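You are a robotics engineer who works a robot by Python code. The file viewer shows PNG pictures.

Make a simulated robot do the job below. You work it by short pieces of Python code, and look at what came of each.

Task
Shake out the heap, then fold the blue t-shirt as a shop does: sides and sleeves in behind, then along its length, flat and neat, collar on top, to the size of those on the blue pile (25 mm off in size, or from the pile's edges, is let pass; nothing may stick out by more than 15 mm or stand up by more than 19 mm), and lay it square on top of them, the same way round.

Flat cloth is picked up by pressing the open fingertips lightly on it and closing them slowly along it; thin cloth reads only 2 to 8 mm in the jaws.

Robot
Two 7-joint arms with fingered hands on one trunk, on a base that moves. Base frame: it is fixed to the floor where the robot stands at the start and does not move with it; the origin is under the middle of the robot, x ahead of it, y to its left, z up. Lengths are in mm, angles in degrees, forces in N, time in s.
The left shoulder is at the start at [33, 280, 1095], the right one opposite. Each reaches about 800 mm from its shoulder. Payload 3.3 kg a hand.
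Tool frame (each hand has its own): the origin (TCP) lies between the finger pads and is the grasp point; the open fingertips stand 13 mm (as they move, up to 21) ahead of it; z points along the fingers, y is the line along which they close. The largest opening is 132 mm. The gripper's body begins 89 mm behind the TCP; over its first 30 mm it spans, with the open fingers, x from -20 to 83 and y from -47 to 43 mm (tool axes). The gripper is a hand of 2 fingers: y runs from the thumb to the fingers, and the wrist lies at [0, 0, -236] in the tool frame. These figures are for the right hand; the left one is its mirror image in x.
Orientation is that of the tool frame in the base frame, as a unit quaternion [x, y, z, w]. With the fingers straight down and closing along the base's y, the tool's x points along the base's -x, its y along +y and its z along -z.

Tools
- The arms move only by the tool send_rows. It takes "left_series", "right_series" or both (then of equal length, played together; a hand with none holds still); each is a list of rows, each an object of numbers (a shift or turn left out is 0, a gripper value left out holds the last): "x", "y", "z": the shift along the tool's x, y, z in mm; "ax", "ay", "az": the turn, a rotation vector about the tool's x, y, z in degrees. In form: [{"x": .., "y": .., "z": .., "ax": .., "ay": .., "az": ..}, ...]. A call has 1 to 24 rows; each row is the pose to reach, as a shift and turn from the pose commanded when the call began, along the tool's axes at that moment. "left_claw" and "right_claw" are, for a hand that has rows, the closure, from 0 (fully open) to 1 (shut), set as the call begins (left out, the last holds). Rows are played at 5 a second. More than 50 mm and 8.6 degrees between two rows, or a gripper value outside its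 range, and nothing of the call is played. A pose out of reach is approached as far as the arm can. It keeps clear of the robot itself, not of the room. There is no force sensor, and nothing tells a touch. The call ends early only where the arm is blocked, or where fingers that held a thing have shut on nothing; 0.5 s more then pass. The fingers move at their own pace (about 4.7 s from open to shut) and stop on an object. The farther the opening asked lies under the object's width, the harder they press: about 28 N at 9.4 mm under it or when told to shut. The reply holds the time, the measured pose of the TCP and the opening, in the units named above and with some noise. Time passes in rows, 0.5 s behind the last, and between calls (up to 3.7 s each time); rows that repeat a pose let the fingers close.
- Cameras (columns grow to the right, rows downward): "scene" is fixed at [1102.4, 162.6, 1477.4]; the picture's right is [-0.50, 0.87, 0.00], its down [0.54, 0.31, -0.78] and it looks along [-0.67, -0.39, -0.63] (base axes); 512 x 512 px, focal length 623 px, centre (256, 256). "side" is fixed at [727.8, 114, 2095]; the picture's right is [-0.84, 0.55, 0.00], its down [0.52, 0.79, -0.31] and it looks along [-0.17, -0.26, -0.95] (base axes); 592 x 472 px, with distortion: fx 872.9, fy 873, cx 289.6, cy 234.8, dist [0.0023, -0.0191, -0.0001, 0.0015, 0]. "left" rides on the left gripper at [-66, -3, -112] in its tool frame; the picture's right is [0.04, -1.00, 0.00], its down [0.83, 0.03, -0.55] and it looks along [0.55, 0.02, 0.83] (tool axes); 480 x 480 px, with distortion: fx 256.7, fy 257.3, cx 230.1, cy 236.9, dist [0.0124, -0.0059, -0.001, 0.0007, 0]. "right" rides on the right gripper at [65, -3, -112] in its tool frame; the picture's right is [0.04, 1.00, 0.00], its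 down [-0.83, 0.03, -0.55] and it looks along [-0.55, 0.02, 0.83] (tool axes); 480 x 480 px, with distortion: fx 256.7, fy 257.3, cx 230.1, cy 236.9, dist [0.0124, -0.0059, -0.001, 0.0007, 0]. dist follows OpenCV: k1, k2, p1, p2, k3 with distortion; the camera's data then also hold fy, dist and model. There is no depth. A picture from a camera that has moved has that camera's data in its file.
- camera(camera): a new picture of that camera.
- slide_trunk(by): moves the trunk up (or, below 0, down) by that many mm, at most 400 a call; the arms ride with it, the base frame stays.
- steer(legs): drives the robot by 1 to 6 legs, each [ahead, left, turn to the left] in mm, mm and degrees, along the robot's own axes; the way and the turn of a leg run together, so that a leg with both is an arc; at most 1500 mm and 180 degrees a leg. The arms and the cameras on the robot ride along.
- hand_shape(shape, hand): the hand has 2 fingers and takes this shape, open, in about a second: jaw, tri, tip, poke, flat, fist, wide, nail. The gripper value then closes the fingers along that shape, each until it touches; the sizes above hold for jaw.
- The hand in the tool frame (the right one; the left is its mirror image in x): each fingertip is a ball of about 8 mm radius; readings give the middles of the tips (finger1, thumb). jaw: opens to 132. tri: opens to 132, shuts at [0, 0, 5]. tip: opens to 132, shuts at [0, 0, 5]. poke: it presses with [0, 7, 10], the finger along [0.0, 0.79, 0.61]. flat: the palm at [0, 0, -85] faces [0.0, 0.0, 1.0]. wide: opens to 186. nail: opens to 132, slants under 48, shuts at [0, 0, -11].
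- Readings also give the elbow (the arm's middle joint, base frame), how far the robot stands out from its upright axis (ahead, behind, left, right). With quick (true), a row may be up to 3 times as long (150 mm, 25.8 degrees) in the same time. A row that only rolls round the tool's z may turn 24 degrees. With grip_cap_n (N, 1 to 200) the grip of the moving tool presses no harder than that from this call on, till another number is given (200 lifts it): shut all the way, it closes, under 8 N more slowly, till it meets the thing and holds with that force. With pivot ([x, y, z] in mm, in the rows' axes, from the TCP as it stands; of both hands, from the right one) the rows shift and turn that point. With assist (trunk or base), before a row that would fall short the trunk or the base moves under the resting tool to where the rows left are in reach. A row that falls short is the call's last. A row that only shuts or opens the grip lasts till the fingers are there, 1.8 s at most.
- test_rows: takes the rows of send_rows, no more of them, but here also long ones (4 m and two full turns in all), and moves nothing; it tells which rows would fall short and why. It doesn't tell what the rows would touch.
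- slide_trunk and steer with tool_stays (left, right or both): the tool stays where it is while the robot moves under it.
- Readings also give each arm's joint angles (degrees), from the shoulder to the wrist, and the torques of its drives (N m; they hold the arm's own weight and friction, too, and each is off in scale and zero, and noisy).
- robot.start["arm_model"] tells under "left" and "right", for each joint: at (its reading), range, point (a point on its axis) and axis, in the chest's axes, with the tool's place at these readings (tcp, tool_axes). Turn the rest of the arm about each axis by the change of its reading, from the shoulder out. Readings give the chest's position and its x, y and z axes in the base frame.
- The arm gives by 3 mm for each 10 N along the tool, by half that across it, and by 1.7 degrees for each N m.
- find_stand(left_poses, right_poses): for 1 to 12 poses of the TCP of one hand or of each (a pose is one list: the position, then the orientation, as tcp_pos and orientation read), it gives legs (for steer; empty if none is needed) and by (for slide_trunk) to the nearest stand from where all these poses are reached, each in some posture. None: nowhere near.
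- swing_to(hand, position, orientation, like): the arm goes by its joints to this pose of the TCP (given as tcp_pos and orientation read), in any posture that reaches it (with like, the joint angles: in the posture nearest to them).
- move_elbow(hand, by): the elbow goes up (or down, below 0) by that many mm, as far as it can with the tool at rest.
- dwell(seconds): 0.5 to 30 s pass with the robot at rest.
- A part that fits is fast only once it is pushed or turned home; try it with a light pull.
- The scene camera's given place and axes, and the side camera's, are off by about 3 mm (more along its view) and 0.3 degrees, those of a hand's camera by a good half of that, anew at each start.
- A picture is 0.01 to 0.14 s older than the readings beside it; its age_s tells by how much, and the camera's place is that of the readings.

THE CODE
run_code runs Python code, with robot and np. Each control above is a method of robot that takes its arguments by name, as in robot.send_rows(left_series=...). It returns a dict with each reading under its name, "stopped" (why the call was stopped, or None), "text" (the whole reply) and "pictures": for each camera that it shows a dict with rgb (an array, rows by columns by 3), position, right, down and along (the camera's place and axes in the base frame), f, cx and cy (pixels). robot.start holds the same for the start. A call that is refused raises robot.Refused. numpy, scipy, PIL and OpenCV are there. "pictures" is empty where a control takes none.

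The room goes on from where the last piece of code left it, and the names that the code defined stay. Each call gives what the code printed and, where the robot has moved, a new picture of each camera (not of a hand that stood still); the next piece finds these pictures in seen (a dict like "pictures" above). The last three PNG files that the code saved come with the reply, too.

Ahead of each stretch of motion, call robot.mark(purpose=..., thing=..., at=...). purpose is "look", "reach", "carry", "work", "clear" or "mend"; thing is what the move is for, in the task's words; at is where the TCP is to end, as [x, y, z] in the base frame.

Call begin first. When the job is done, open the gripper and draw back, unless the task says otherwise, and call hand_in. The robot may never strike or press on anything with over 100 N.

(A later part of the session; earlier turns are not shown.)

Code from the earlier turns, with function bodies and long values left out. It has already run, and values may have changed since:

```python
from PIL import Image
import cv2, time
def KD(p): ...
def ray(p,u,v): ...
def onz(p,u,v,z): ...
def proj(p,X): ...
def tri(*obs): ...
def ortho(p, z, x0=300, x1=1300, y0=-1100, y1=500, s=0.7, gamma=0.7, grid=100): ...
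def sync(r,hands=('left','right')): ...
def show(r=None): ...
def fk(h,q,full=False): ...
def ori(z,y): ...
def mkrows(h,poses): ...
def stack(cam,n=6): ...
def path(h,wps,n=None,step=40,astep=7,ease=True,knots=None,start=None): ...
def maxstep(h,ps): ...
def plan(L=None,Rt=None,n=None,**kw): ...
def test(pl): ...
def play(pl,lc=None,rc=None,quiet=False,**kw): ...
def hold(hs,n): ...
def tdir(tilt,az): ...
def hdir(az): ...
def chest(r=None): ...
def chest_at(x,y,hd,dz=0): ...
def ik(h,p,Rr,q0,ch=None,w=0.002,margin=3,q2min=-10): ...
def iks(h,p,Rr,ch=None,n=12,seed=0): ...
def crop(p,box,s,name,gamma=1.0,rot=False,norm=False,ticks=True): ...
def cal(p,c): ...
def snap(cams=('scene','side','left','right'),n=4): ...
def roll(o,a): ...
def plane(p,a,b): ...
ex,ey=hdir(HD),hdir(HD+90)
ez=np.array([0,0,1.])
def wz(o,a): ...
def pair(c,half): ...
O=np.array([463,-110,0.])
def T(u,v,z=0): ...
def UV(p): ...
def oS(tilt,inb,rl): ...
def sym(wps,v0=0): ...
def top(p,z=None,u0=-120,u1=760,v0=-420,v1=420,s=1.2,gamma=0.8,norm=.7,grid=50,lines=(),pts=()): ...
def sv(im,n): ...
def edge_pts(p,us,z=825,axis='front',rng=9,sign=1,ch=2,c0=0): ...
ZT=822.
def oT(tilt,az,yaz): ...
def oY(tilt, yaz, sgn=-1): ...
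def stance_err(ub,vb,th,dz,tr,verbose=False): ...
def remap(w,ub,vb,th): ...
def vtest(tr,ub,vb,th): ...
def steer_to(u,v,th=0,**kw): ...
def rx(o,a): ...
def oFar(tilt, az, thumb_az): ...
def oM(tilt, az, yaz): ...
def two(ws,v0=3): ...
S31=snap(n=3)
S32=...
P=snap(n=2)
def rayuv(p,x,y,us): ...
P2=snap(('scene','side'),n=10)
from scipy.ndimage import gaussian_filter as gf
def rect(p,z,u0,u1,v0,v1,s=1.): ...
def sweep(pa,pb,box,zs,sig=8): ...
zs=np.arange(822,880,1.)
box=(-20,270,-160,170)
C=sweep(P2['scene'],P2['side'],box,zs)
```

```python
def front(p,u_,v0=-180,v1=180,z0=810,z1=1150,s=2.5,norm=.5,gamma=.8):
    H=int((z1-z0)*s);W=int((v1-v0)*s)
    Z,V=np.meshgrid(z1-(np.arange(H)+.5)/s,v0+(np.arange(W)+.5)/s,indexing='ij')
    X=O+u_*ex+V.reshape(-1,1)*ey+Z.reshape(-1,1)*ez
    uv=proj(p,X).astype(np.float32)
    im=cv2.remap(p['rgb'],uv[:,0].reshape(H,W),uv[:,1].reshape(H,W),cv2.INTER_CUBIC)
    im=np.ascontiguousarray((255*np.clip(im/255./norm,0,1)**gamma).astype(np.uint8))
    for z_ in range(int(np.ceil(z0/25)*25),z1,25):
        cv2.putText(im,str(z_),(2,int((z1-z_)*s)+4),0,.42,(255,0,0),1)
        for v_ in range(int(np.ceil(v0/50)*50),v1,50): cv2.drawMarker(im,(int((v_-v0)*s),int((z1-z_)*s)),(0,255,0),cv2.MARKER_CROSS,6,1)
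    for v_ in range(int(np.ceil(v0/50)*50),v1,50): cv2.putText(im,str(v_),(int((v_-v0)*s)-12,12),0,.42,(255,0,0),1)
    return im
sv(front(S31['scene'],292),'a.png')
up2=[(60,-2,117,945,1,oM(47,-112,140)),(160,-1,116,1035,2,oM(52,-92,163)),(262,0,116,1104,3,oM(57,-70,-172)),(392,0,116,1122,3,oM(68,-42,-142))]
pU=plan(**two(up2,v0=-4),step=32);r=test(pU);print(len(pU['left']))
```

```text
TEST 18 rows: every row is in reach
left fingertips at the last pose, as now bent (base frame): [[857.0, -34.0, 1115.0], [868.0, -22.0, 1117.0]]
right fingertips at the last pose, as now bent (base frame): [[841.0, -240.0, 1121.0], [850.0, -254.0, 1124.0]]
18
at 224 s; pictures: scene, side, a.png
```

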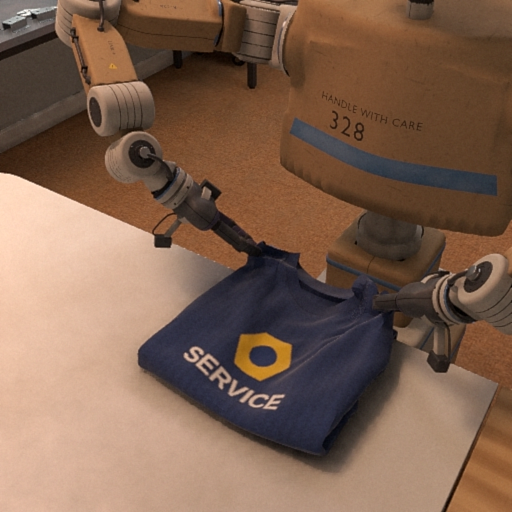

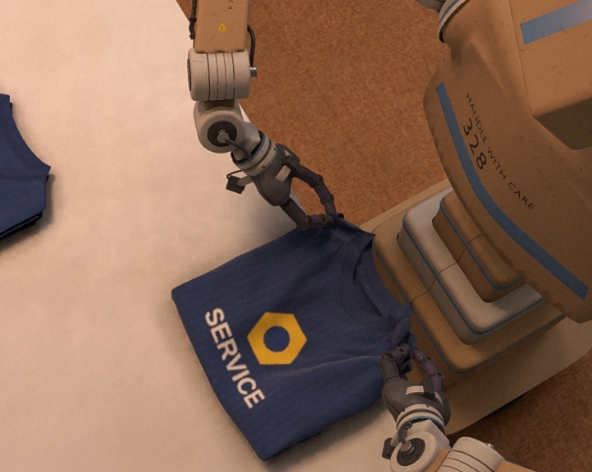

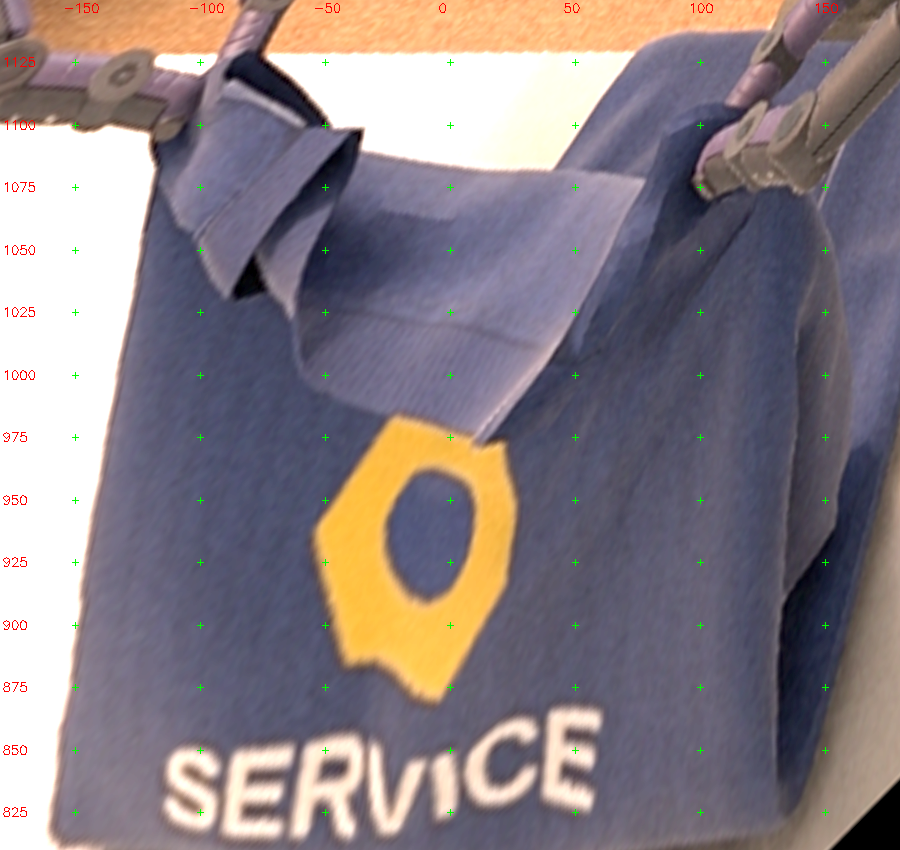

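```python
t0=time.time()
robot.mark(purpose='mend',thing="t-shirt's length fold",at=T(392,112,1119).round().tolist())
r=play(pU);print(r['left_fingertips'],r['right_fingertips'],time.time()-t0)
S34=snap(n=2)
crop(S34['scene'],(0,180,440,512),2.4,'a.png',0.8,norm=.5)
sv(top(S34['side'],z=ZT+8,u0=-100,u1=380,v0=-220,v1=220,s=2,norm=.5,lines=(137,-137)),'b.png')
im=np.hstack([S34['left']['rgb'],S34['right']['rgb']]).astype(np.float32)/255
Image.fromarray((255*cv2.resize(im**.7,None,fx=1.4,fy=1.4,interpolation=cv2.INTER_CUBIC).clip(0,1)).astype(np.uint8)).save('c.png')
```

```text
t 228.9 stopped None base [138.7, -91.9, -3.6] chest [158.8, -91.9, 1100.0] [0.996, -0.0613, -0.0655]
  left [859.6, -23.3, 1118.7] z [ 0.65 -0.66 -0.37] y [-0.73 -0.68 -0.06] w 0.0 q [111.6, 20.4, -94.5, 49.5, -32.2, 17.7, 1.6] elb [464.0, 245.0, 1186.0]
  right [845.3, -254.7, 1124.8] z [ 0.73  0.57 -0.38] y [-0.64  0.77 -0.07] w 0.0 q [112.5, 20.9, -95.1, 48.8, -32.5, 19.1, 1.4] elb [418.0, -466.0, 1189.9]
  err left [-1.7 -0.5 -0.3] 0.2
  err right [-1.4 -0.3 -0.2] 0.3
[[-0.2, 9.3, 7.2], [-0.4, -6.2, 5.4]] [[-0.1, 14.3, 7.3], [0.4, -2.9, 4.6]] 160.7823040485382
at 229 s; pictures: scene, right, left, side, a.png, b.png, c.png
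```

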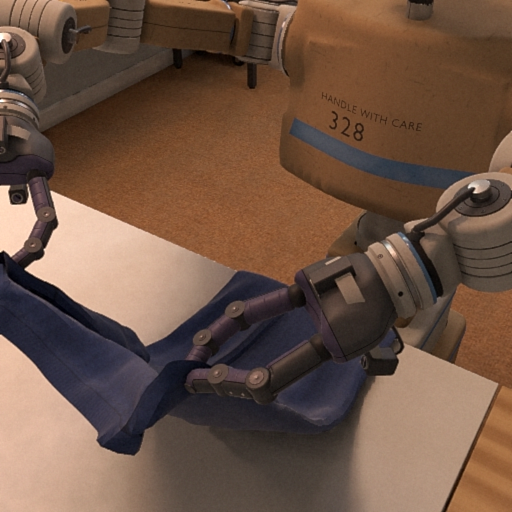

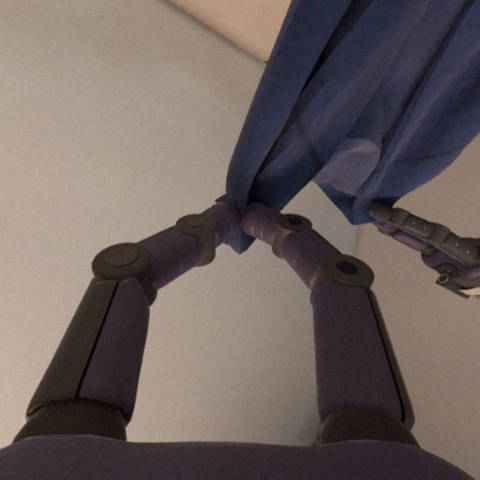

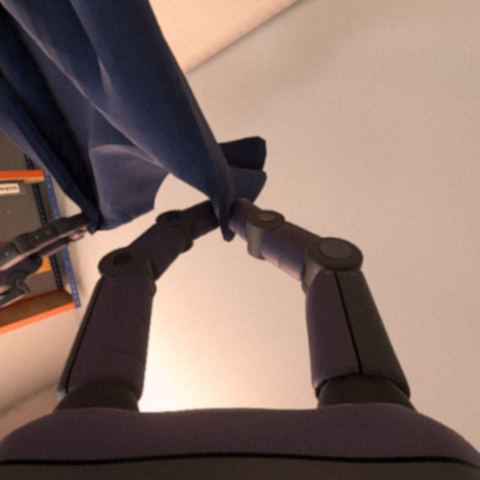

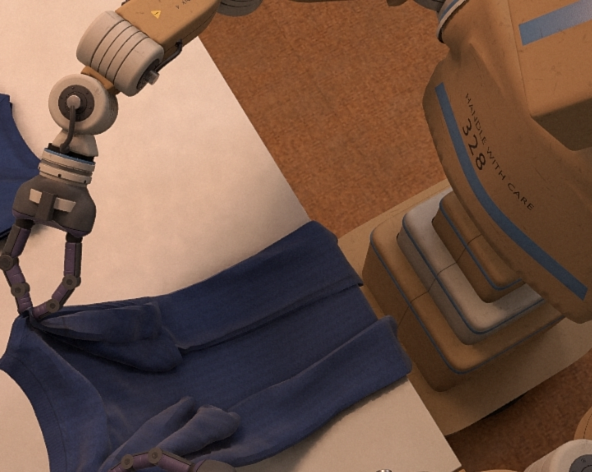

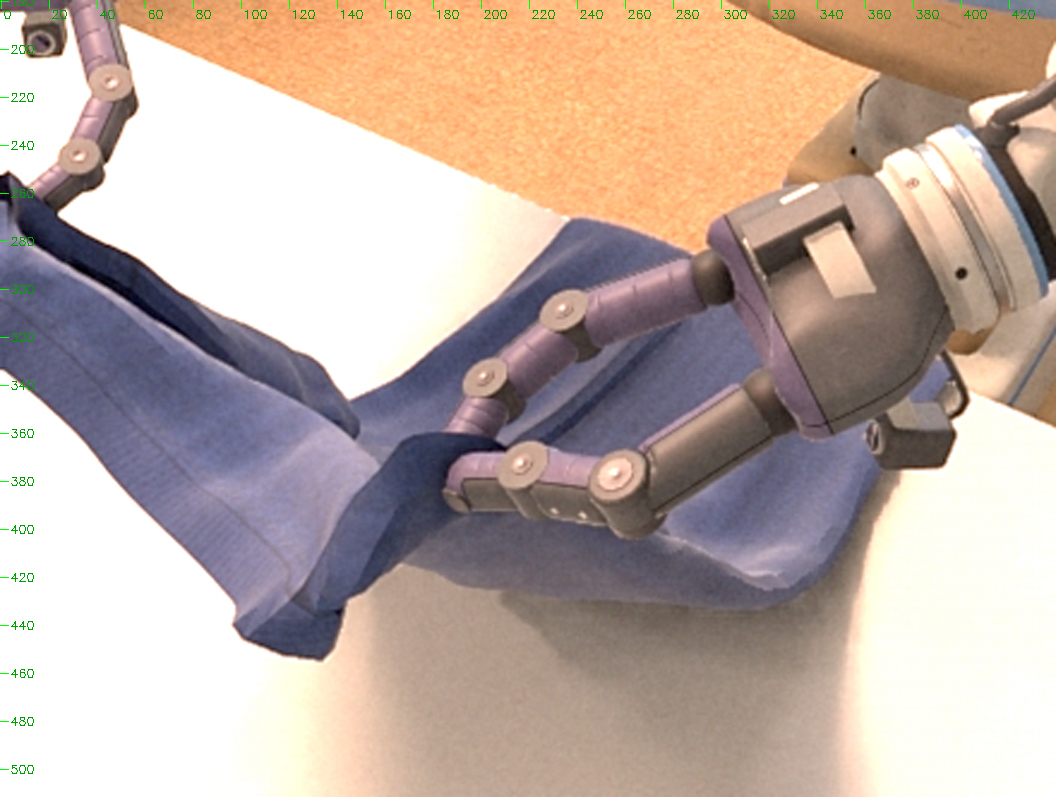

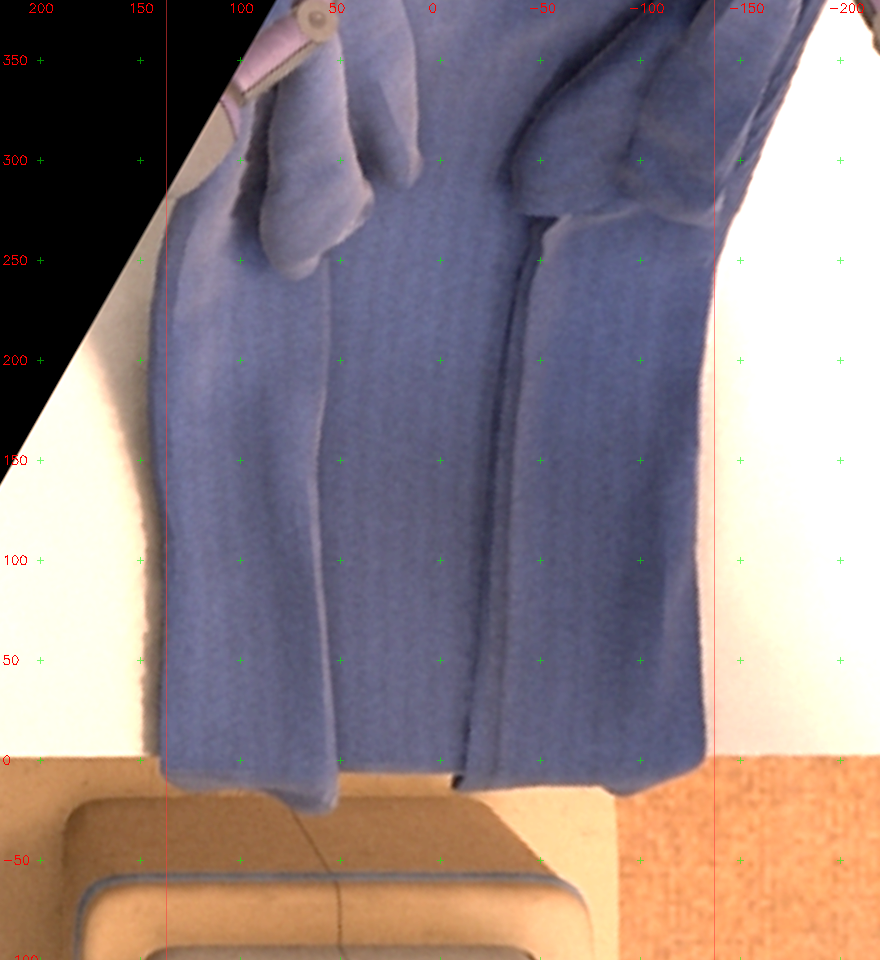

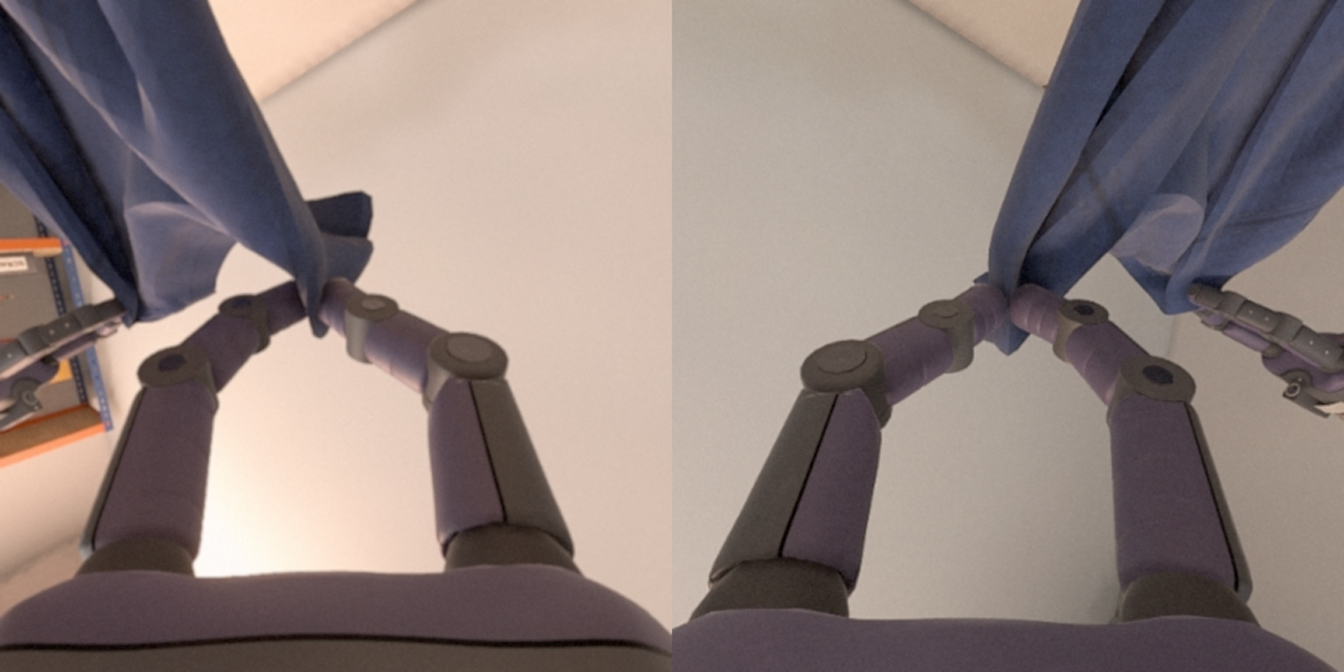

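```python
pA=plan(**two([(402,1,116,1130,6,oM(70,-41,-141)),(350,0,116,1129,7,oM(64,-54,-155)),(294,0,116,1126,7,oM(57,-70,-172))],v0=-4),step=20,knots=[.25,.62,1.]);r=test(pA);print([UV(p[0]).round() for p in pA['left']])
if 'every row' in r['text']:
    t0=time.time()
    robot.mark(purpose='mend',thing="t-shirt's length fold",at=T(294,112,1119).round().tolist())
    r=play(pA);print(r['left_fingertips'],r['right_fingertips'],time.time()-t0)
    S35=snap(n=2)
    crop(S35['scene'],(50,180,440,512),2.6,'a.png',0.8,norm=.5)
    sv(top(S35['side'],z=ZT+8,u0=-100,u1=380,v0=-220,v1=220,s=2,norm=.5,lines=(137,-137)),'b.png')
    sv(top(S35['scene'],z=ZT+8,u0=-60,u1=380,v0=-220,v1=220,s=2,norm=.5,lines=(137,-137)),'c.png')
```

```text
TEST 9 rows: every row is in reach
left fingertips at the last pose, as now bent (base frame): [[754.0, -25.0, 1114.0], [769.0, -20.0, 1116.0]]
right fingertips at the last pose, as now bent (base frame): [[737.0, -238.0, 1128.0], [751.0, -245.0, 1130.0]]
[array([ 397.,  112., 1121.]), array([ 401.,  112., 1123.]), array([ 399.,  112., 1124.]), array([ 383.,  112., 1123.]), array([ 358.,  112., 1122.]), array([ 338.,  112., 1121.]), array([ 318.,  112., 1120.]), array([ 302.,  112., 1119.]), array([ 294.,  112., 1119.])]
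t 232.1 stopped None base [138.7, -91.9, -3.6] chest [158.8, -91.8, 1099.3] [0.996, -0.0613, -0.0657]
  left [762.8, -16.7, 1118.6] z [ 0.24 -0.8  -0.54] y [-0.97 -0.22 -0.1 ] w 0.0 q [121.4, 19.5, -111.5, 43.4, -34.2, 57.6, -10.2] elb [449.0, 243.0, 1223.0]
  right [747.9, -248.4, 1132.6] z [ 0.34  0.77 -0.54] y [-0.93  0.34 -0.1 ] w 0.0 q [123.0, 18.9, -113.7, 41.0, -33.2, 60.9, -9.2] elb [404.0, -458.0, 1229.0]
  err left [-0.7 -0.  -0.4] 0.3
  err right [-1.  -0.2 -0.4] 0.3
[[-0.2, 9.3, 7.2], [-0.4, -6.2, 5.4]] [[-0.1, 14.3, 7.3], [0.3, -1.2, 3.9]] 68.857186794281
at 233 s; pictures: scene, right, left, side, a.png, b.png, c.png
```

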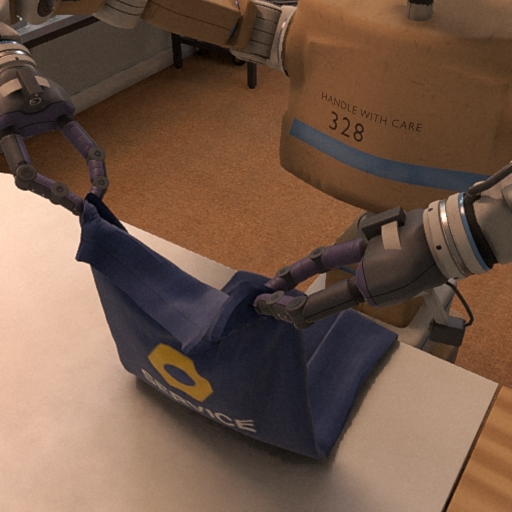

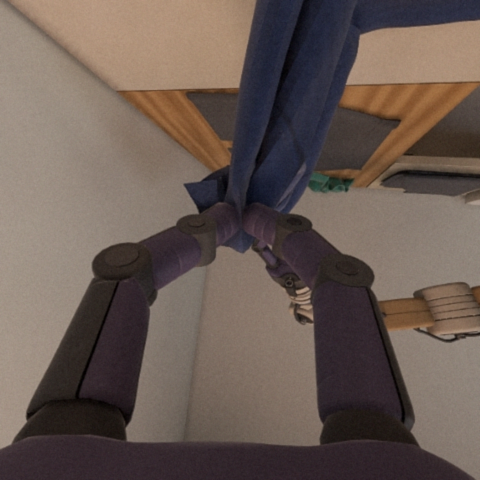

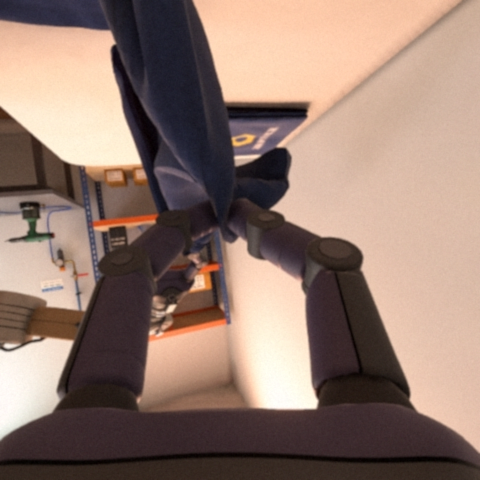

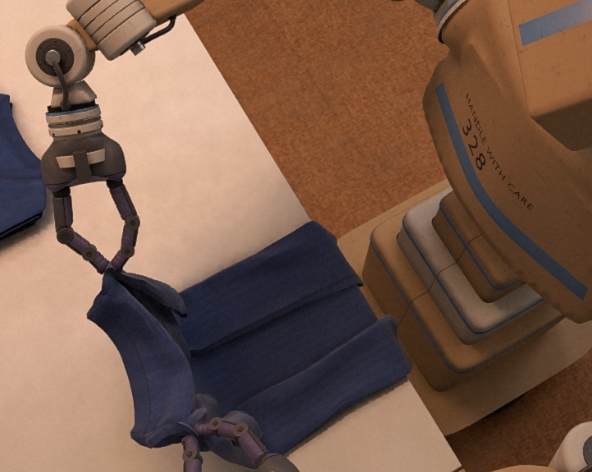

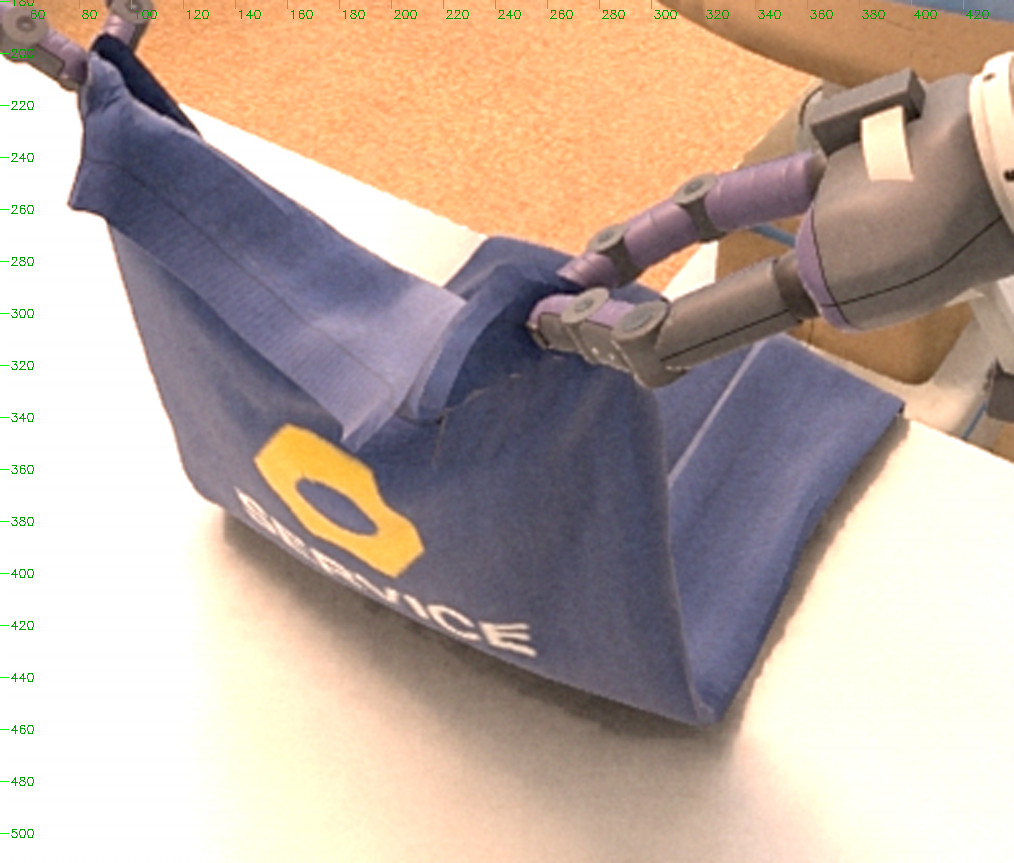

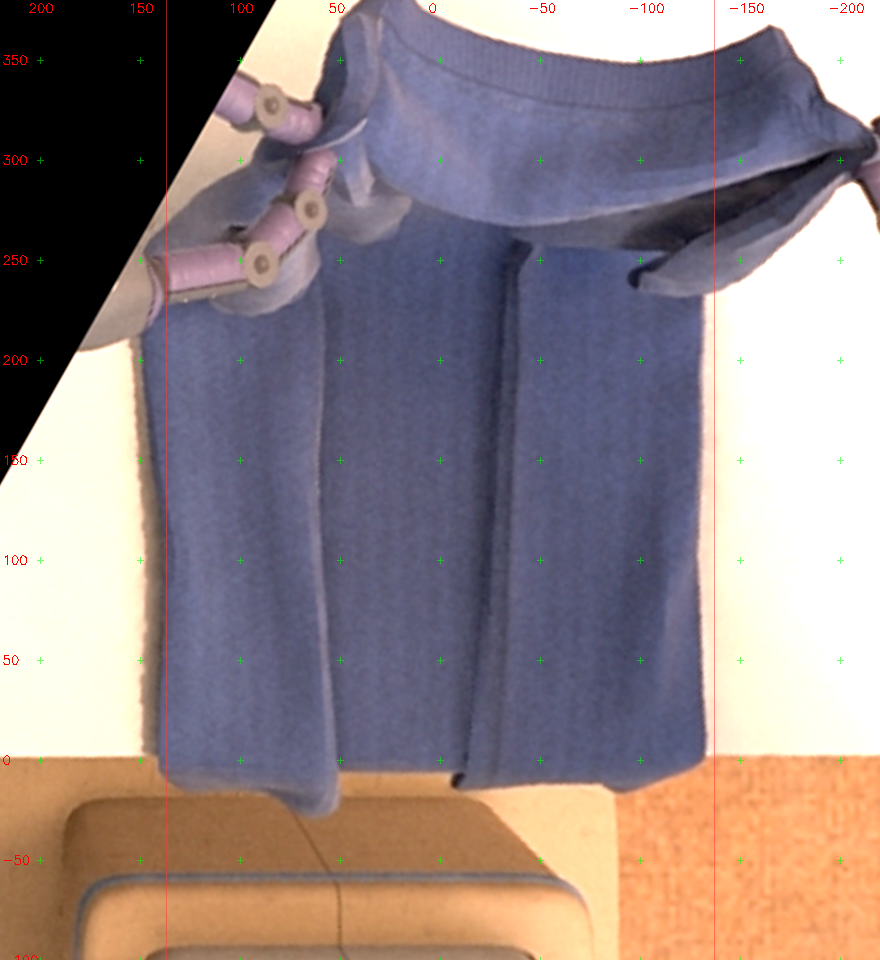

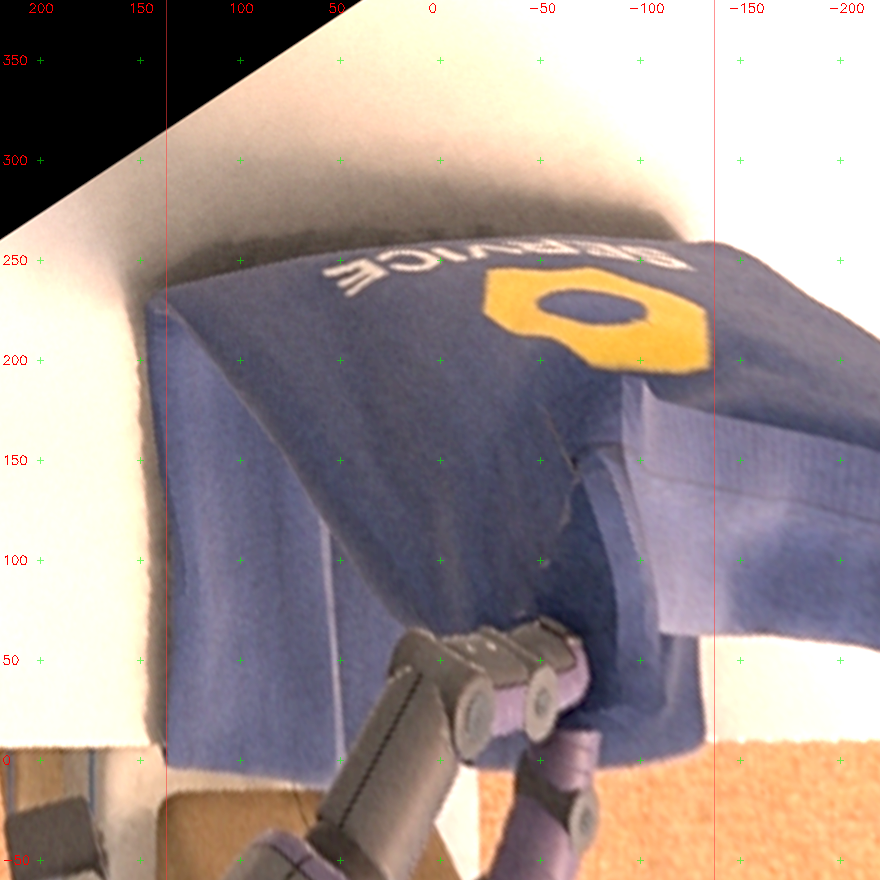

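```python
crop(S35['right'],(230,0,480,120),4,'a.png',0.7,norm=.5)
crop(S35['left'],(0,0,250,120),4,'b.png',0.7,norm=.6)
crop(S31['right'],(230,0,480,120),4,'c.png',0.7,norm=.5)
for nm,S_,a,b in (('S31',S31,(287,497),(101,390)),('S35',S35,(323,457),(122,366))):
    print(nm,UV(onz(S_['scene'],*a,826)).round(),[UV(onz(S_['scene'],*b,z)).round() for z in (830,845,860)])
print(UV(onz(S35['right'],355,30,832)).round(),UV(onz(S35['left'],108,28,832)).round())
X=tri((S35['scene'],122,366),(S35['right'],350,20));print(UV(X[0]).round(),X[1])
```

```text
S31 [294. 134. 826.] [array([ 302., -144.,  830.]), array([ 310., -133.,  845.]), array([ 317., -123.,  860.])]
S35 [227. 143. 826.] [array([ 257., -149.,  830.]), array([ 266., -139.,  845.]), array([ 274., -128.,  860.])]
[224. 140. 832.] [ 230. -129.  832.]
[283. -58. 960.] [42.2, 42.2]
at 233 s; pictures: a.png, b.png, c.png
```

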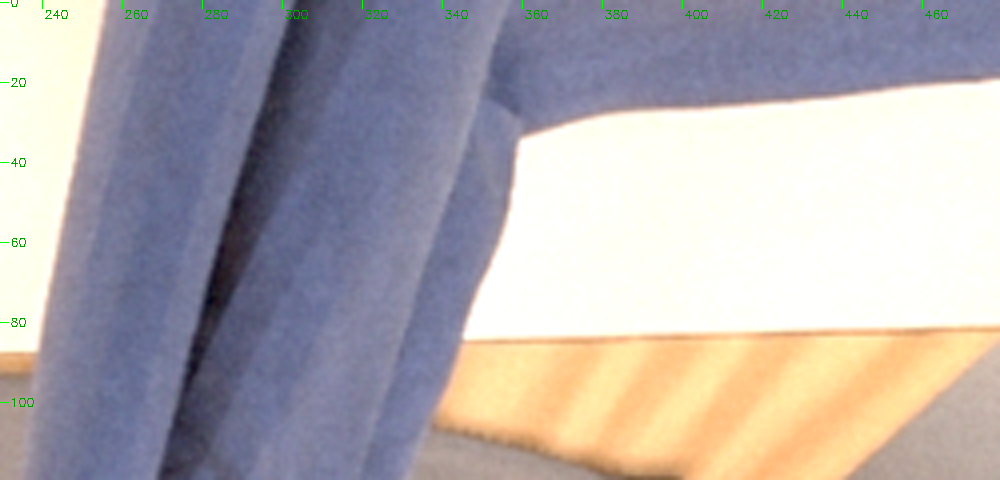

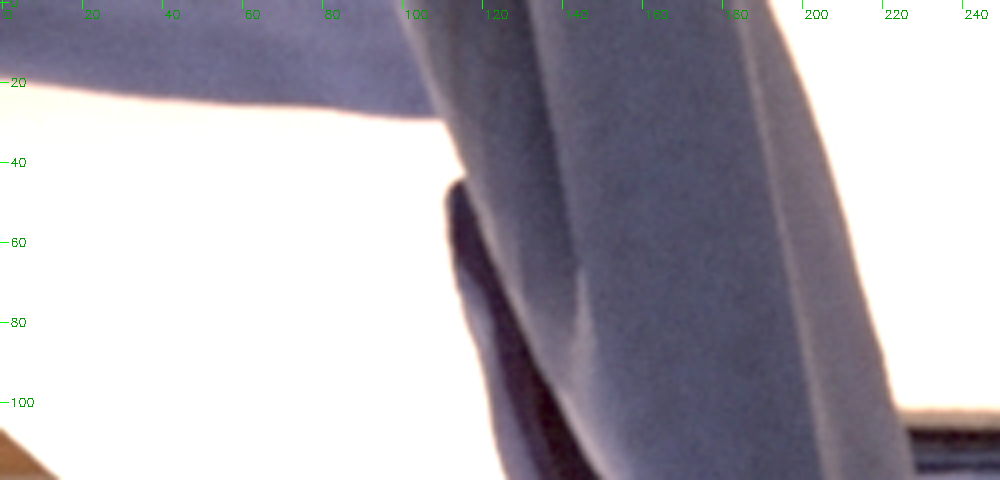

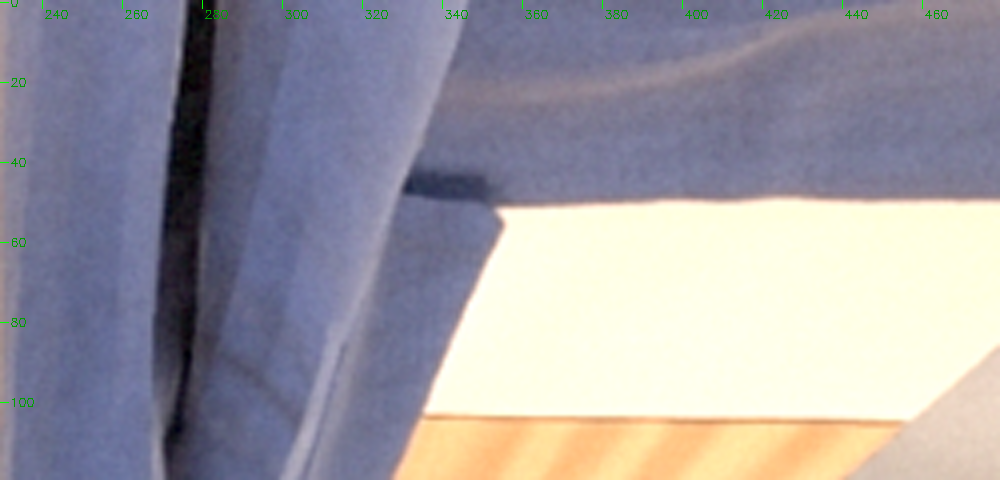

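```python
pA=plan(**two([(370,2,116,1136,8,oM(68,-50,-150)),(424,4,116,1153,9,oM(78,-35,-132))],v0=-4),step=22);r=test(pA);print([UV(p[0]).round() for p in pA['left']])
if 'every row' in r['text']:
    t0=time.time()
    robot.mark(purpose='mend',thing="t-shirt's length fold",at=T(420,112,1144).round().tolist())
    r=play(pA);print(r['left_fingertips'],r['right_fingertips'],time.time()-t0)
    S36=snap(('side','scene'),n=2)
    sv(top(S36['side'],z=ZT+5,u0=-100,u1=380,v0=-220,v1=220,s=2,norm=.5,lines=(137,-137)),'b.png')
```

```text
TEST 9 rows: every row is in reach
left fingertips at the last pose, as now bent (base frame): [[887.0, -37.0, 1142.0], [895.0, -23.0, 1143.0]]
right fingertips at the last pose, as now bent (base frame): [[880.0, -241.0, 1160.0], [886.0, -256.0, 1161.0]]
[array([ 301.,  112., 1119.]), array([ 316.,  112., 1120.]), array([ 334.,  112., 1122.]), array([ 352.,  112., 1125.]), array([ 369.,  112., 1128.]), array([ 385.,  112., 1132.]), array([ 401.,  112., 1137.]), array([ 414.,  112., 1142.]), array([ 420.,  112., 1144.])]
t 235.4 stopped None base [138.7, -91.9, -3.6] chest [159.0, -91.7, 1099.3] [0.9959, -0.0614, -0.0659]
  left [887.5, -24.2, 1143.5] z [ 0.76 -0.61 -0.21] y [-0.63 -0.78 -0.03] w 0.0 q [107.5, 20.9, -91.0, 52.3, -22.2, 6.1, 5.0] elb [468.0, 248.0, 1167.0]
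  right [881.0, -256.1, 1161.3] z [ 0.84  0.51 -0.21] y [-0.52  0.85 -0.02] w 0.0 q [110.0, 18.4, -92.5, 45.6, -23.5, 10.3, 5.8] elb [425.0, -454.0, 1179.0]
  err left [-1.7  0.4 -0.5] 0.3
  err right [-1.6  0.5 -0.7] 0.3
[[-0.2, 9.3, 7.2], [-0.4, -6.2, 5.4]] [[-0.1, 14.3, 7.3], [0.3, -1.2, 3.9]] 61.54334735870361
at 237 s; pictures: scene, right, left, side, b.png
```

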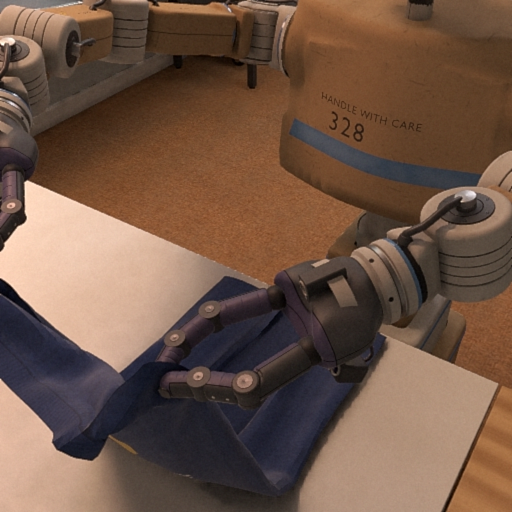

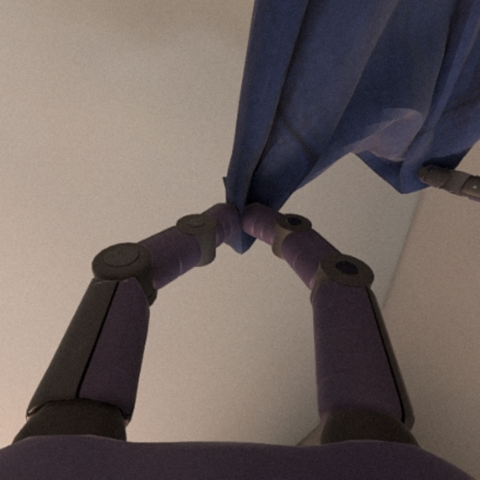

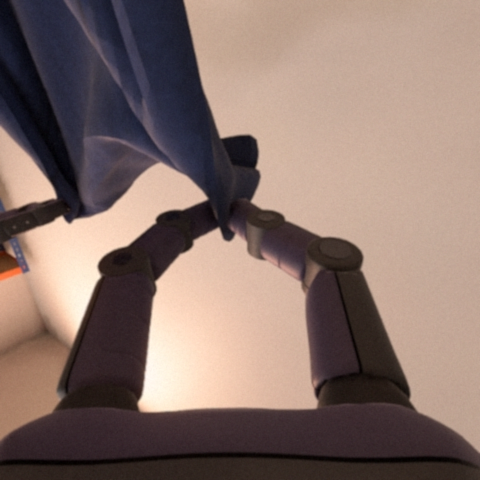

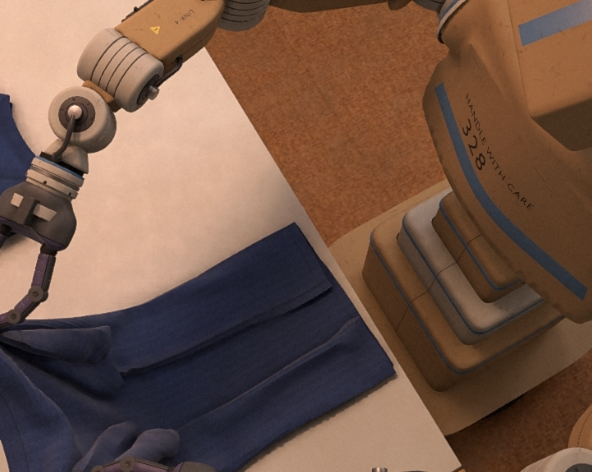

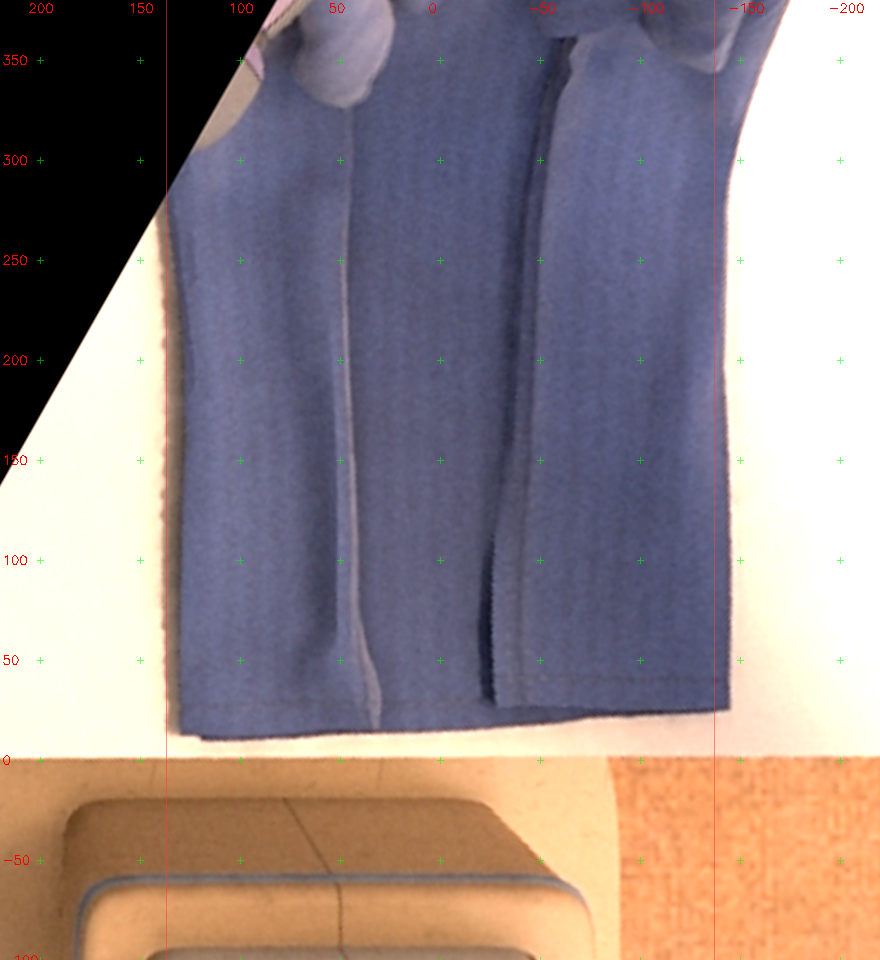

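```python
pA=plan(**two([(370,2,116,1135,8,oM(68,-50,-150)),(318,0,116,1123,8,oM(58,-68,-170))],v0=-12),step=22);r=test(pA)
if 'every row' in r['text']:
    t0=time.time()
    robot.mark(purpose='work',thing="fold the t-shirt along its length",at=T(4,106,866).round().tolist())
    r=play(pA);print(r['left_fingertips'],r['right_fingertips'],time.time()-t0)
    S37=snap(n=2)
    crop(S37['scene'],(30,180,420,512),2.6,'a.png',0.8,norm=.5)
    sv(top(S37['side'],z=ZT+8,u0=-60,u1=420,v0=-220,v1=220,s=2,norm=.5,lines=(129,-145)),'b.png')
    sv(top(S37['scene'],z=ZT+8,u0=-20,u1=420,v0=-220,v1=220,s=2,norm=.5,lines=(129,-145)),'c.png')
```

```text
TEST 8 rows: every row is in reach
left fingertips at the last pose, as now bent (base frame): [[778.0, -34.0, 1110.0], [793.0, -29.0, 1112.0]]
right fingertips at the last pose, as now bent (base frame): [[761.0, -247.0, 1126.0], [774.0, -256.0, 1129.0]]
t 239.7 stopped None base [138.7, -91.9, -3.6] chest [158.8, -91.9, 1099.3] [0.996, -0.0613, -0.0657]
  left [785.2, -26.2, 1114.9] z [ 0.27 -0.81 -0.53] y [-0.96 -0.26 -0.09] w 0.0 q [118.3, 13.1, -113.1, 31.3, -32.5, 61.4, -9.6] elb [460.0, 211.0, 1211.0]
  right [770.5, -258.6, 1131.1] z [ 0.36  0.77 -0.53] y [-0.92  0.37 -0.1 ] w 0.0 q [119.6, 13.0, -118.0, 26.5, -28.9, 68.3, -7.2] elb [418.0, -430.0, 1214.0]
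  err left [-1.7 -0.  -0.1] 0.2
  err right [-1.8 -0.9  0.1] 0.2
[[-0.2, 9.3, 7.2], [-0.4, -6.2, 5.4]] [[-0.1, 14.3, 7.3], [0.3, -1.2, 3.9]] 64.36600923538208
at 241 s; pictures: scene, right, left, side, a.png, b.png, c.png
```

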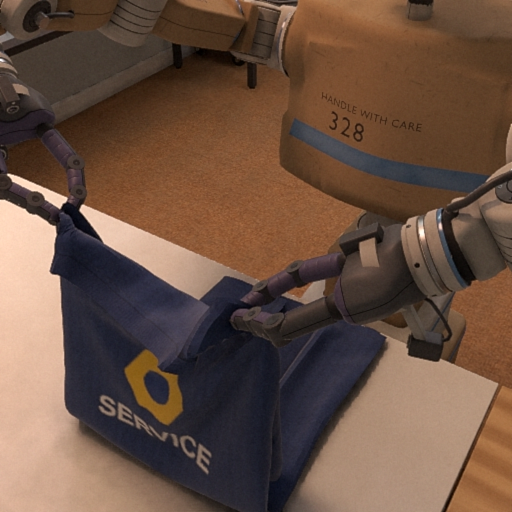

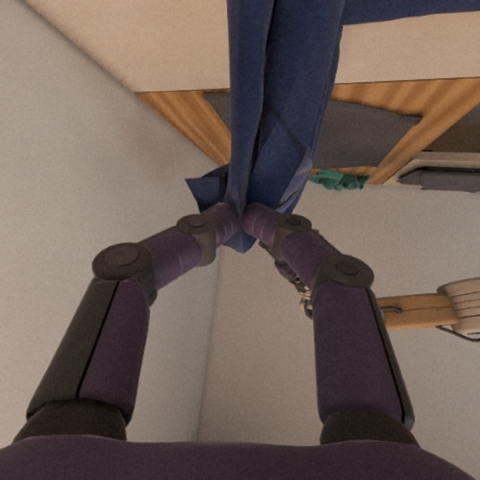

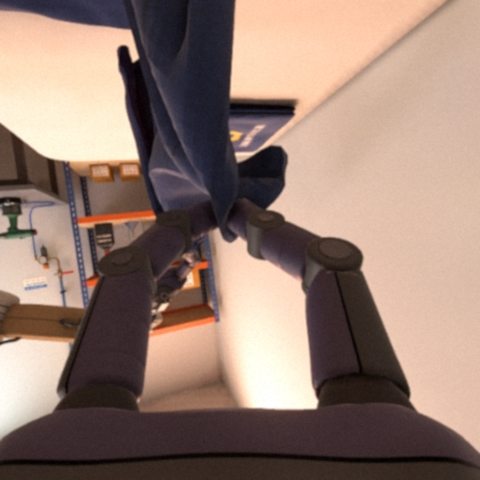

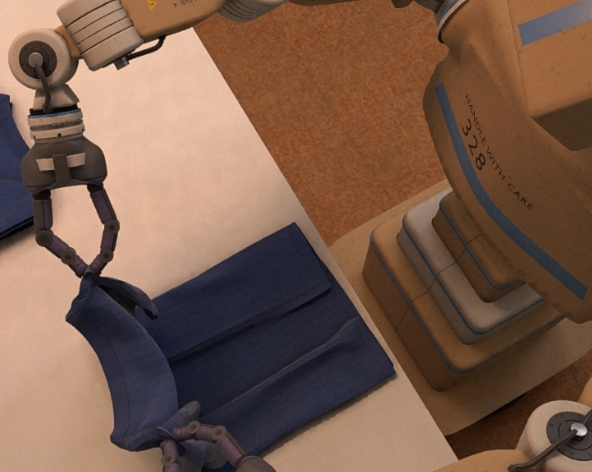

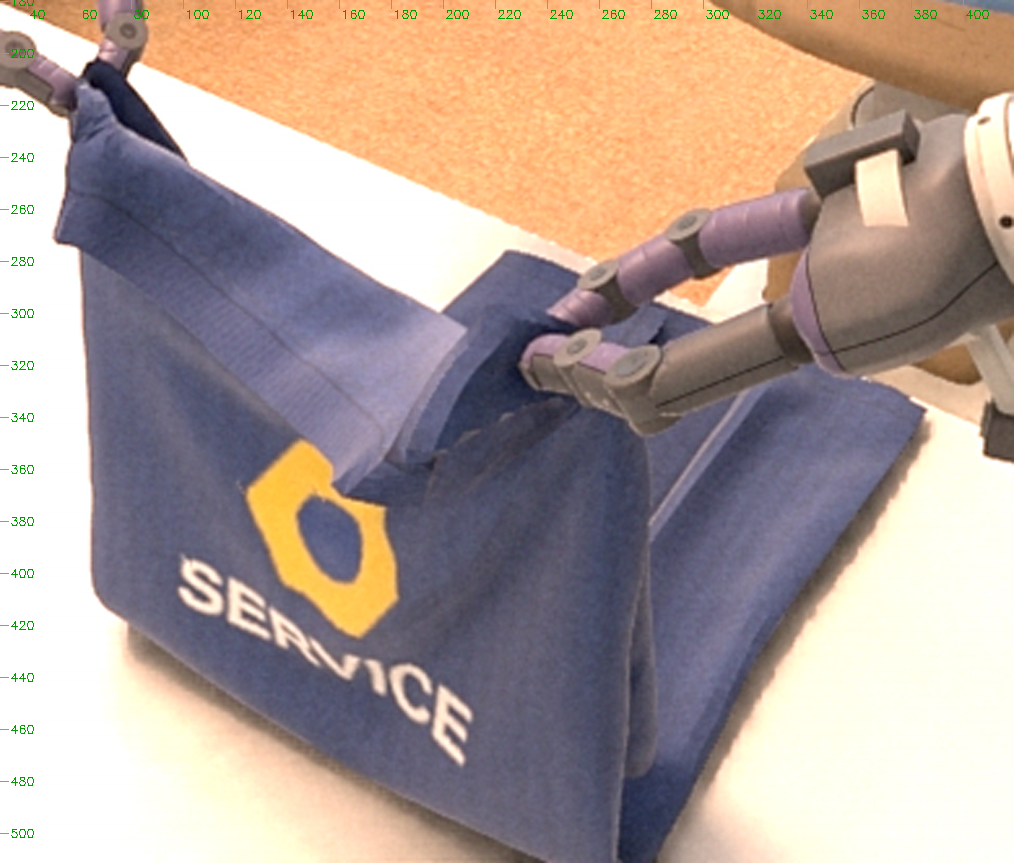

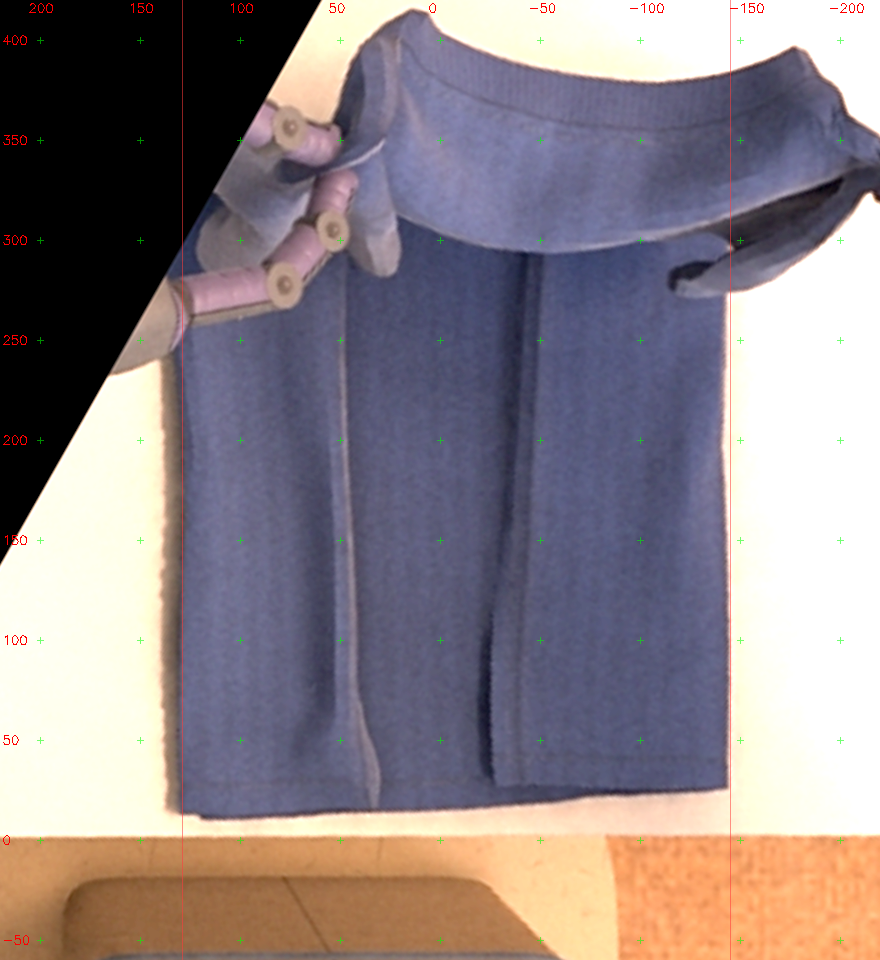

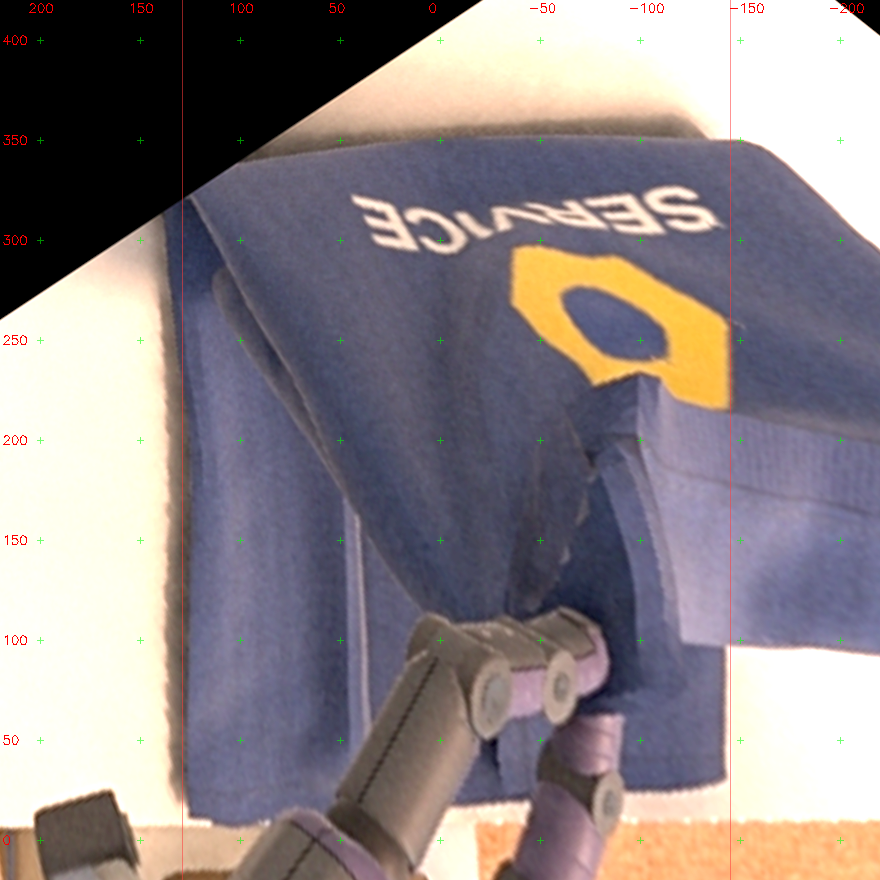

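```python
down=[(290,0,116,1120,8,oM(57,-73,-175)),(222,-2,116,1057,6,oM(52,-90,165)),(122,-3,117,962,3,oM(47,-108,143)),(54,-4,117,886,0,oM(44,-122,124))]
pD=plan(**two(down,v0=-14),step=32);r=test(pD)
if 'every row' in r['text']:
    t0=time.time()
    r=play(pD);print(r['left_fingertips'],r['right_fingertips'],time.time()-t0)
    S38=snap(n=2)
    crop(S38['scene'],(50,200,440,512),2.6,'a.png',0.8,norm=.5)
    sv(top(S38['side'],z=ZT+25,u0=-60,u1=400,v0=-220,v1=220,s=2,norm=.5,lines=(129,-145)),'b.png')
    sv(top(S38['scene'],z=ZT+25,u0=-60,u1=400,v0=-220,v1=220,s=2,norm=.5,lines=(129,-145)),'c.png')
```

```text
TEST 14 rows: every row is in reach
left fingertips at the last pose, as now bent (base frame): [[517.0, -8.0, 878.0], [528.0, -18.0, 883.0]]
right fingertips at the last pose, as now bent (base frame): [[491.0, -249.0, 877.0], [504.0, -241.0, 883.0]]
t 245.4 stopped None base [138.7, -91.9, -3.6] chest [158.1, -91.9, 1100.0] [0.996, -0.0613, -0.0648]
  left [526.3, -11.7, 885.4] z [-0.41 -0.56 -0.72] y [-0.65  0.73 -0.21] w 0.0 q [116.0, 27.1, -128.0, 89.4, -27.4, 55.1, -56.2] elb [452.0, 284.0, 1187.0]
  right [504.4, -243.9, 885.8] z [-0.33  0.61 -0.72] y [-0.73 -0.65 -0.21] w 0.0 q [116.7, 31.7, -127.1, 92.0, -33.1, 55.0, -61.3] elb [392.0, -521.0, 1186.0]
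  err left [-1.1 -0.9 -0.6] 0.2
  err right [-0.3 -0.  -0.2] 0.3
[[0.2, 10.9, 6.7], [0.7, -5.1, 4.4]] [[0.0, 13.2, 7.0], [0.1, -0.6, 3.5]] 108.27638816833496
at 250 s; pictures: scene, right, left, side, a.png, b.png, c.png
```

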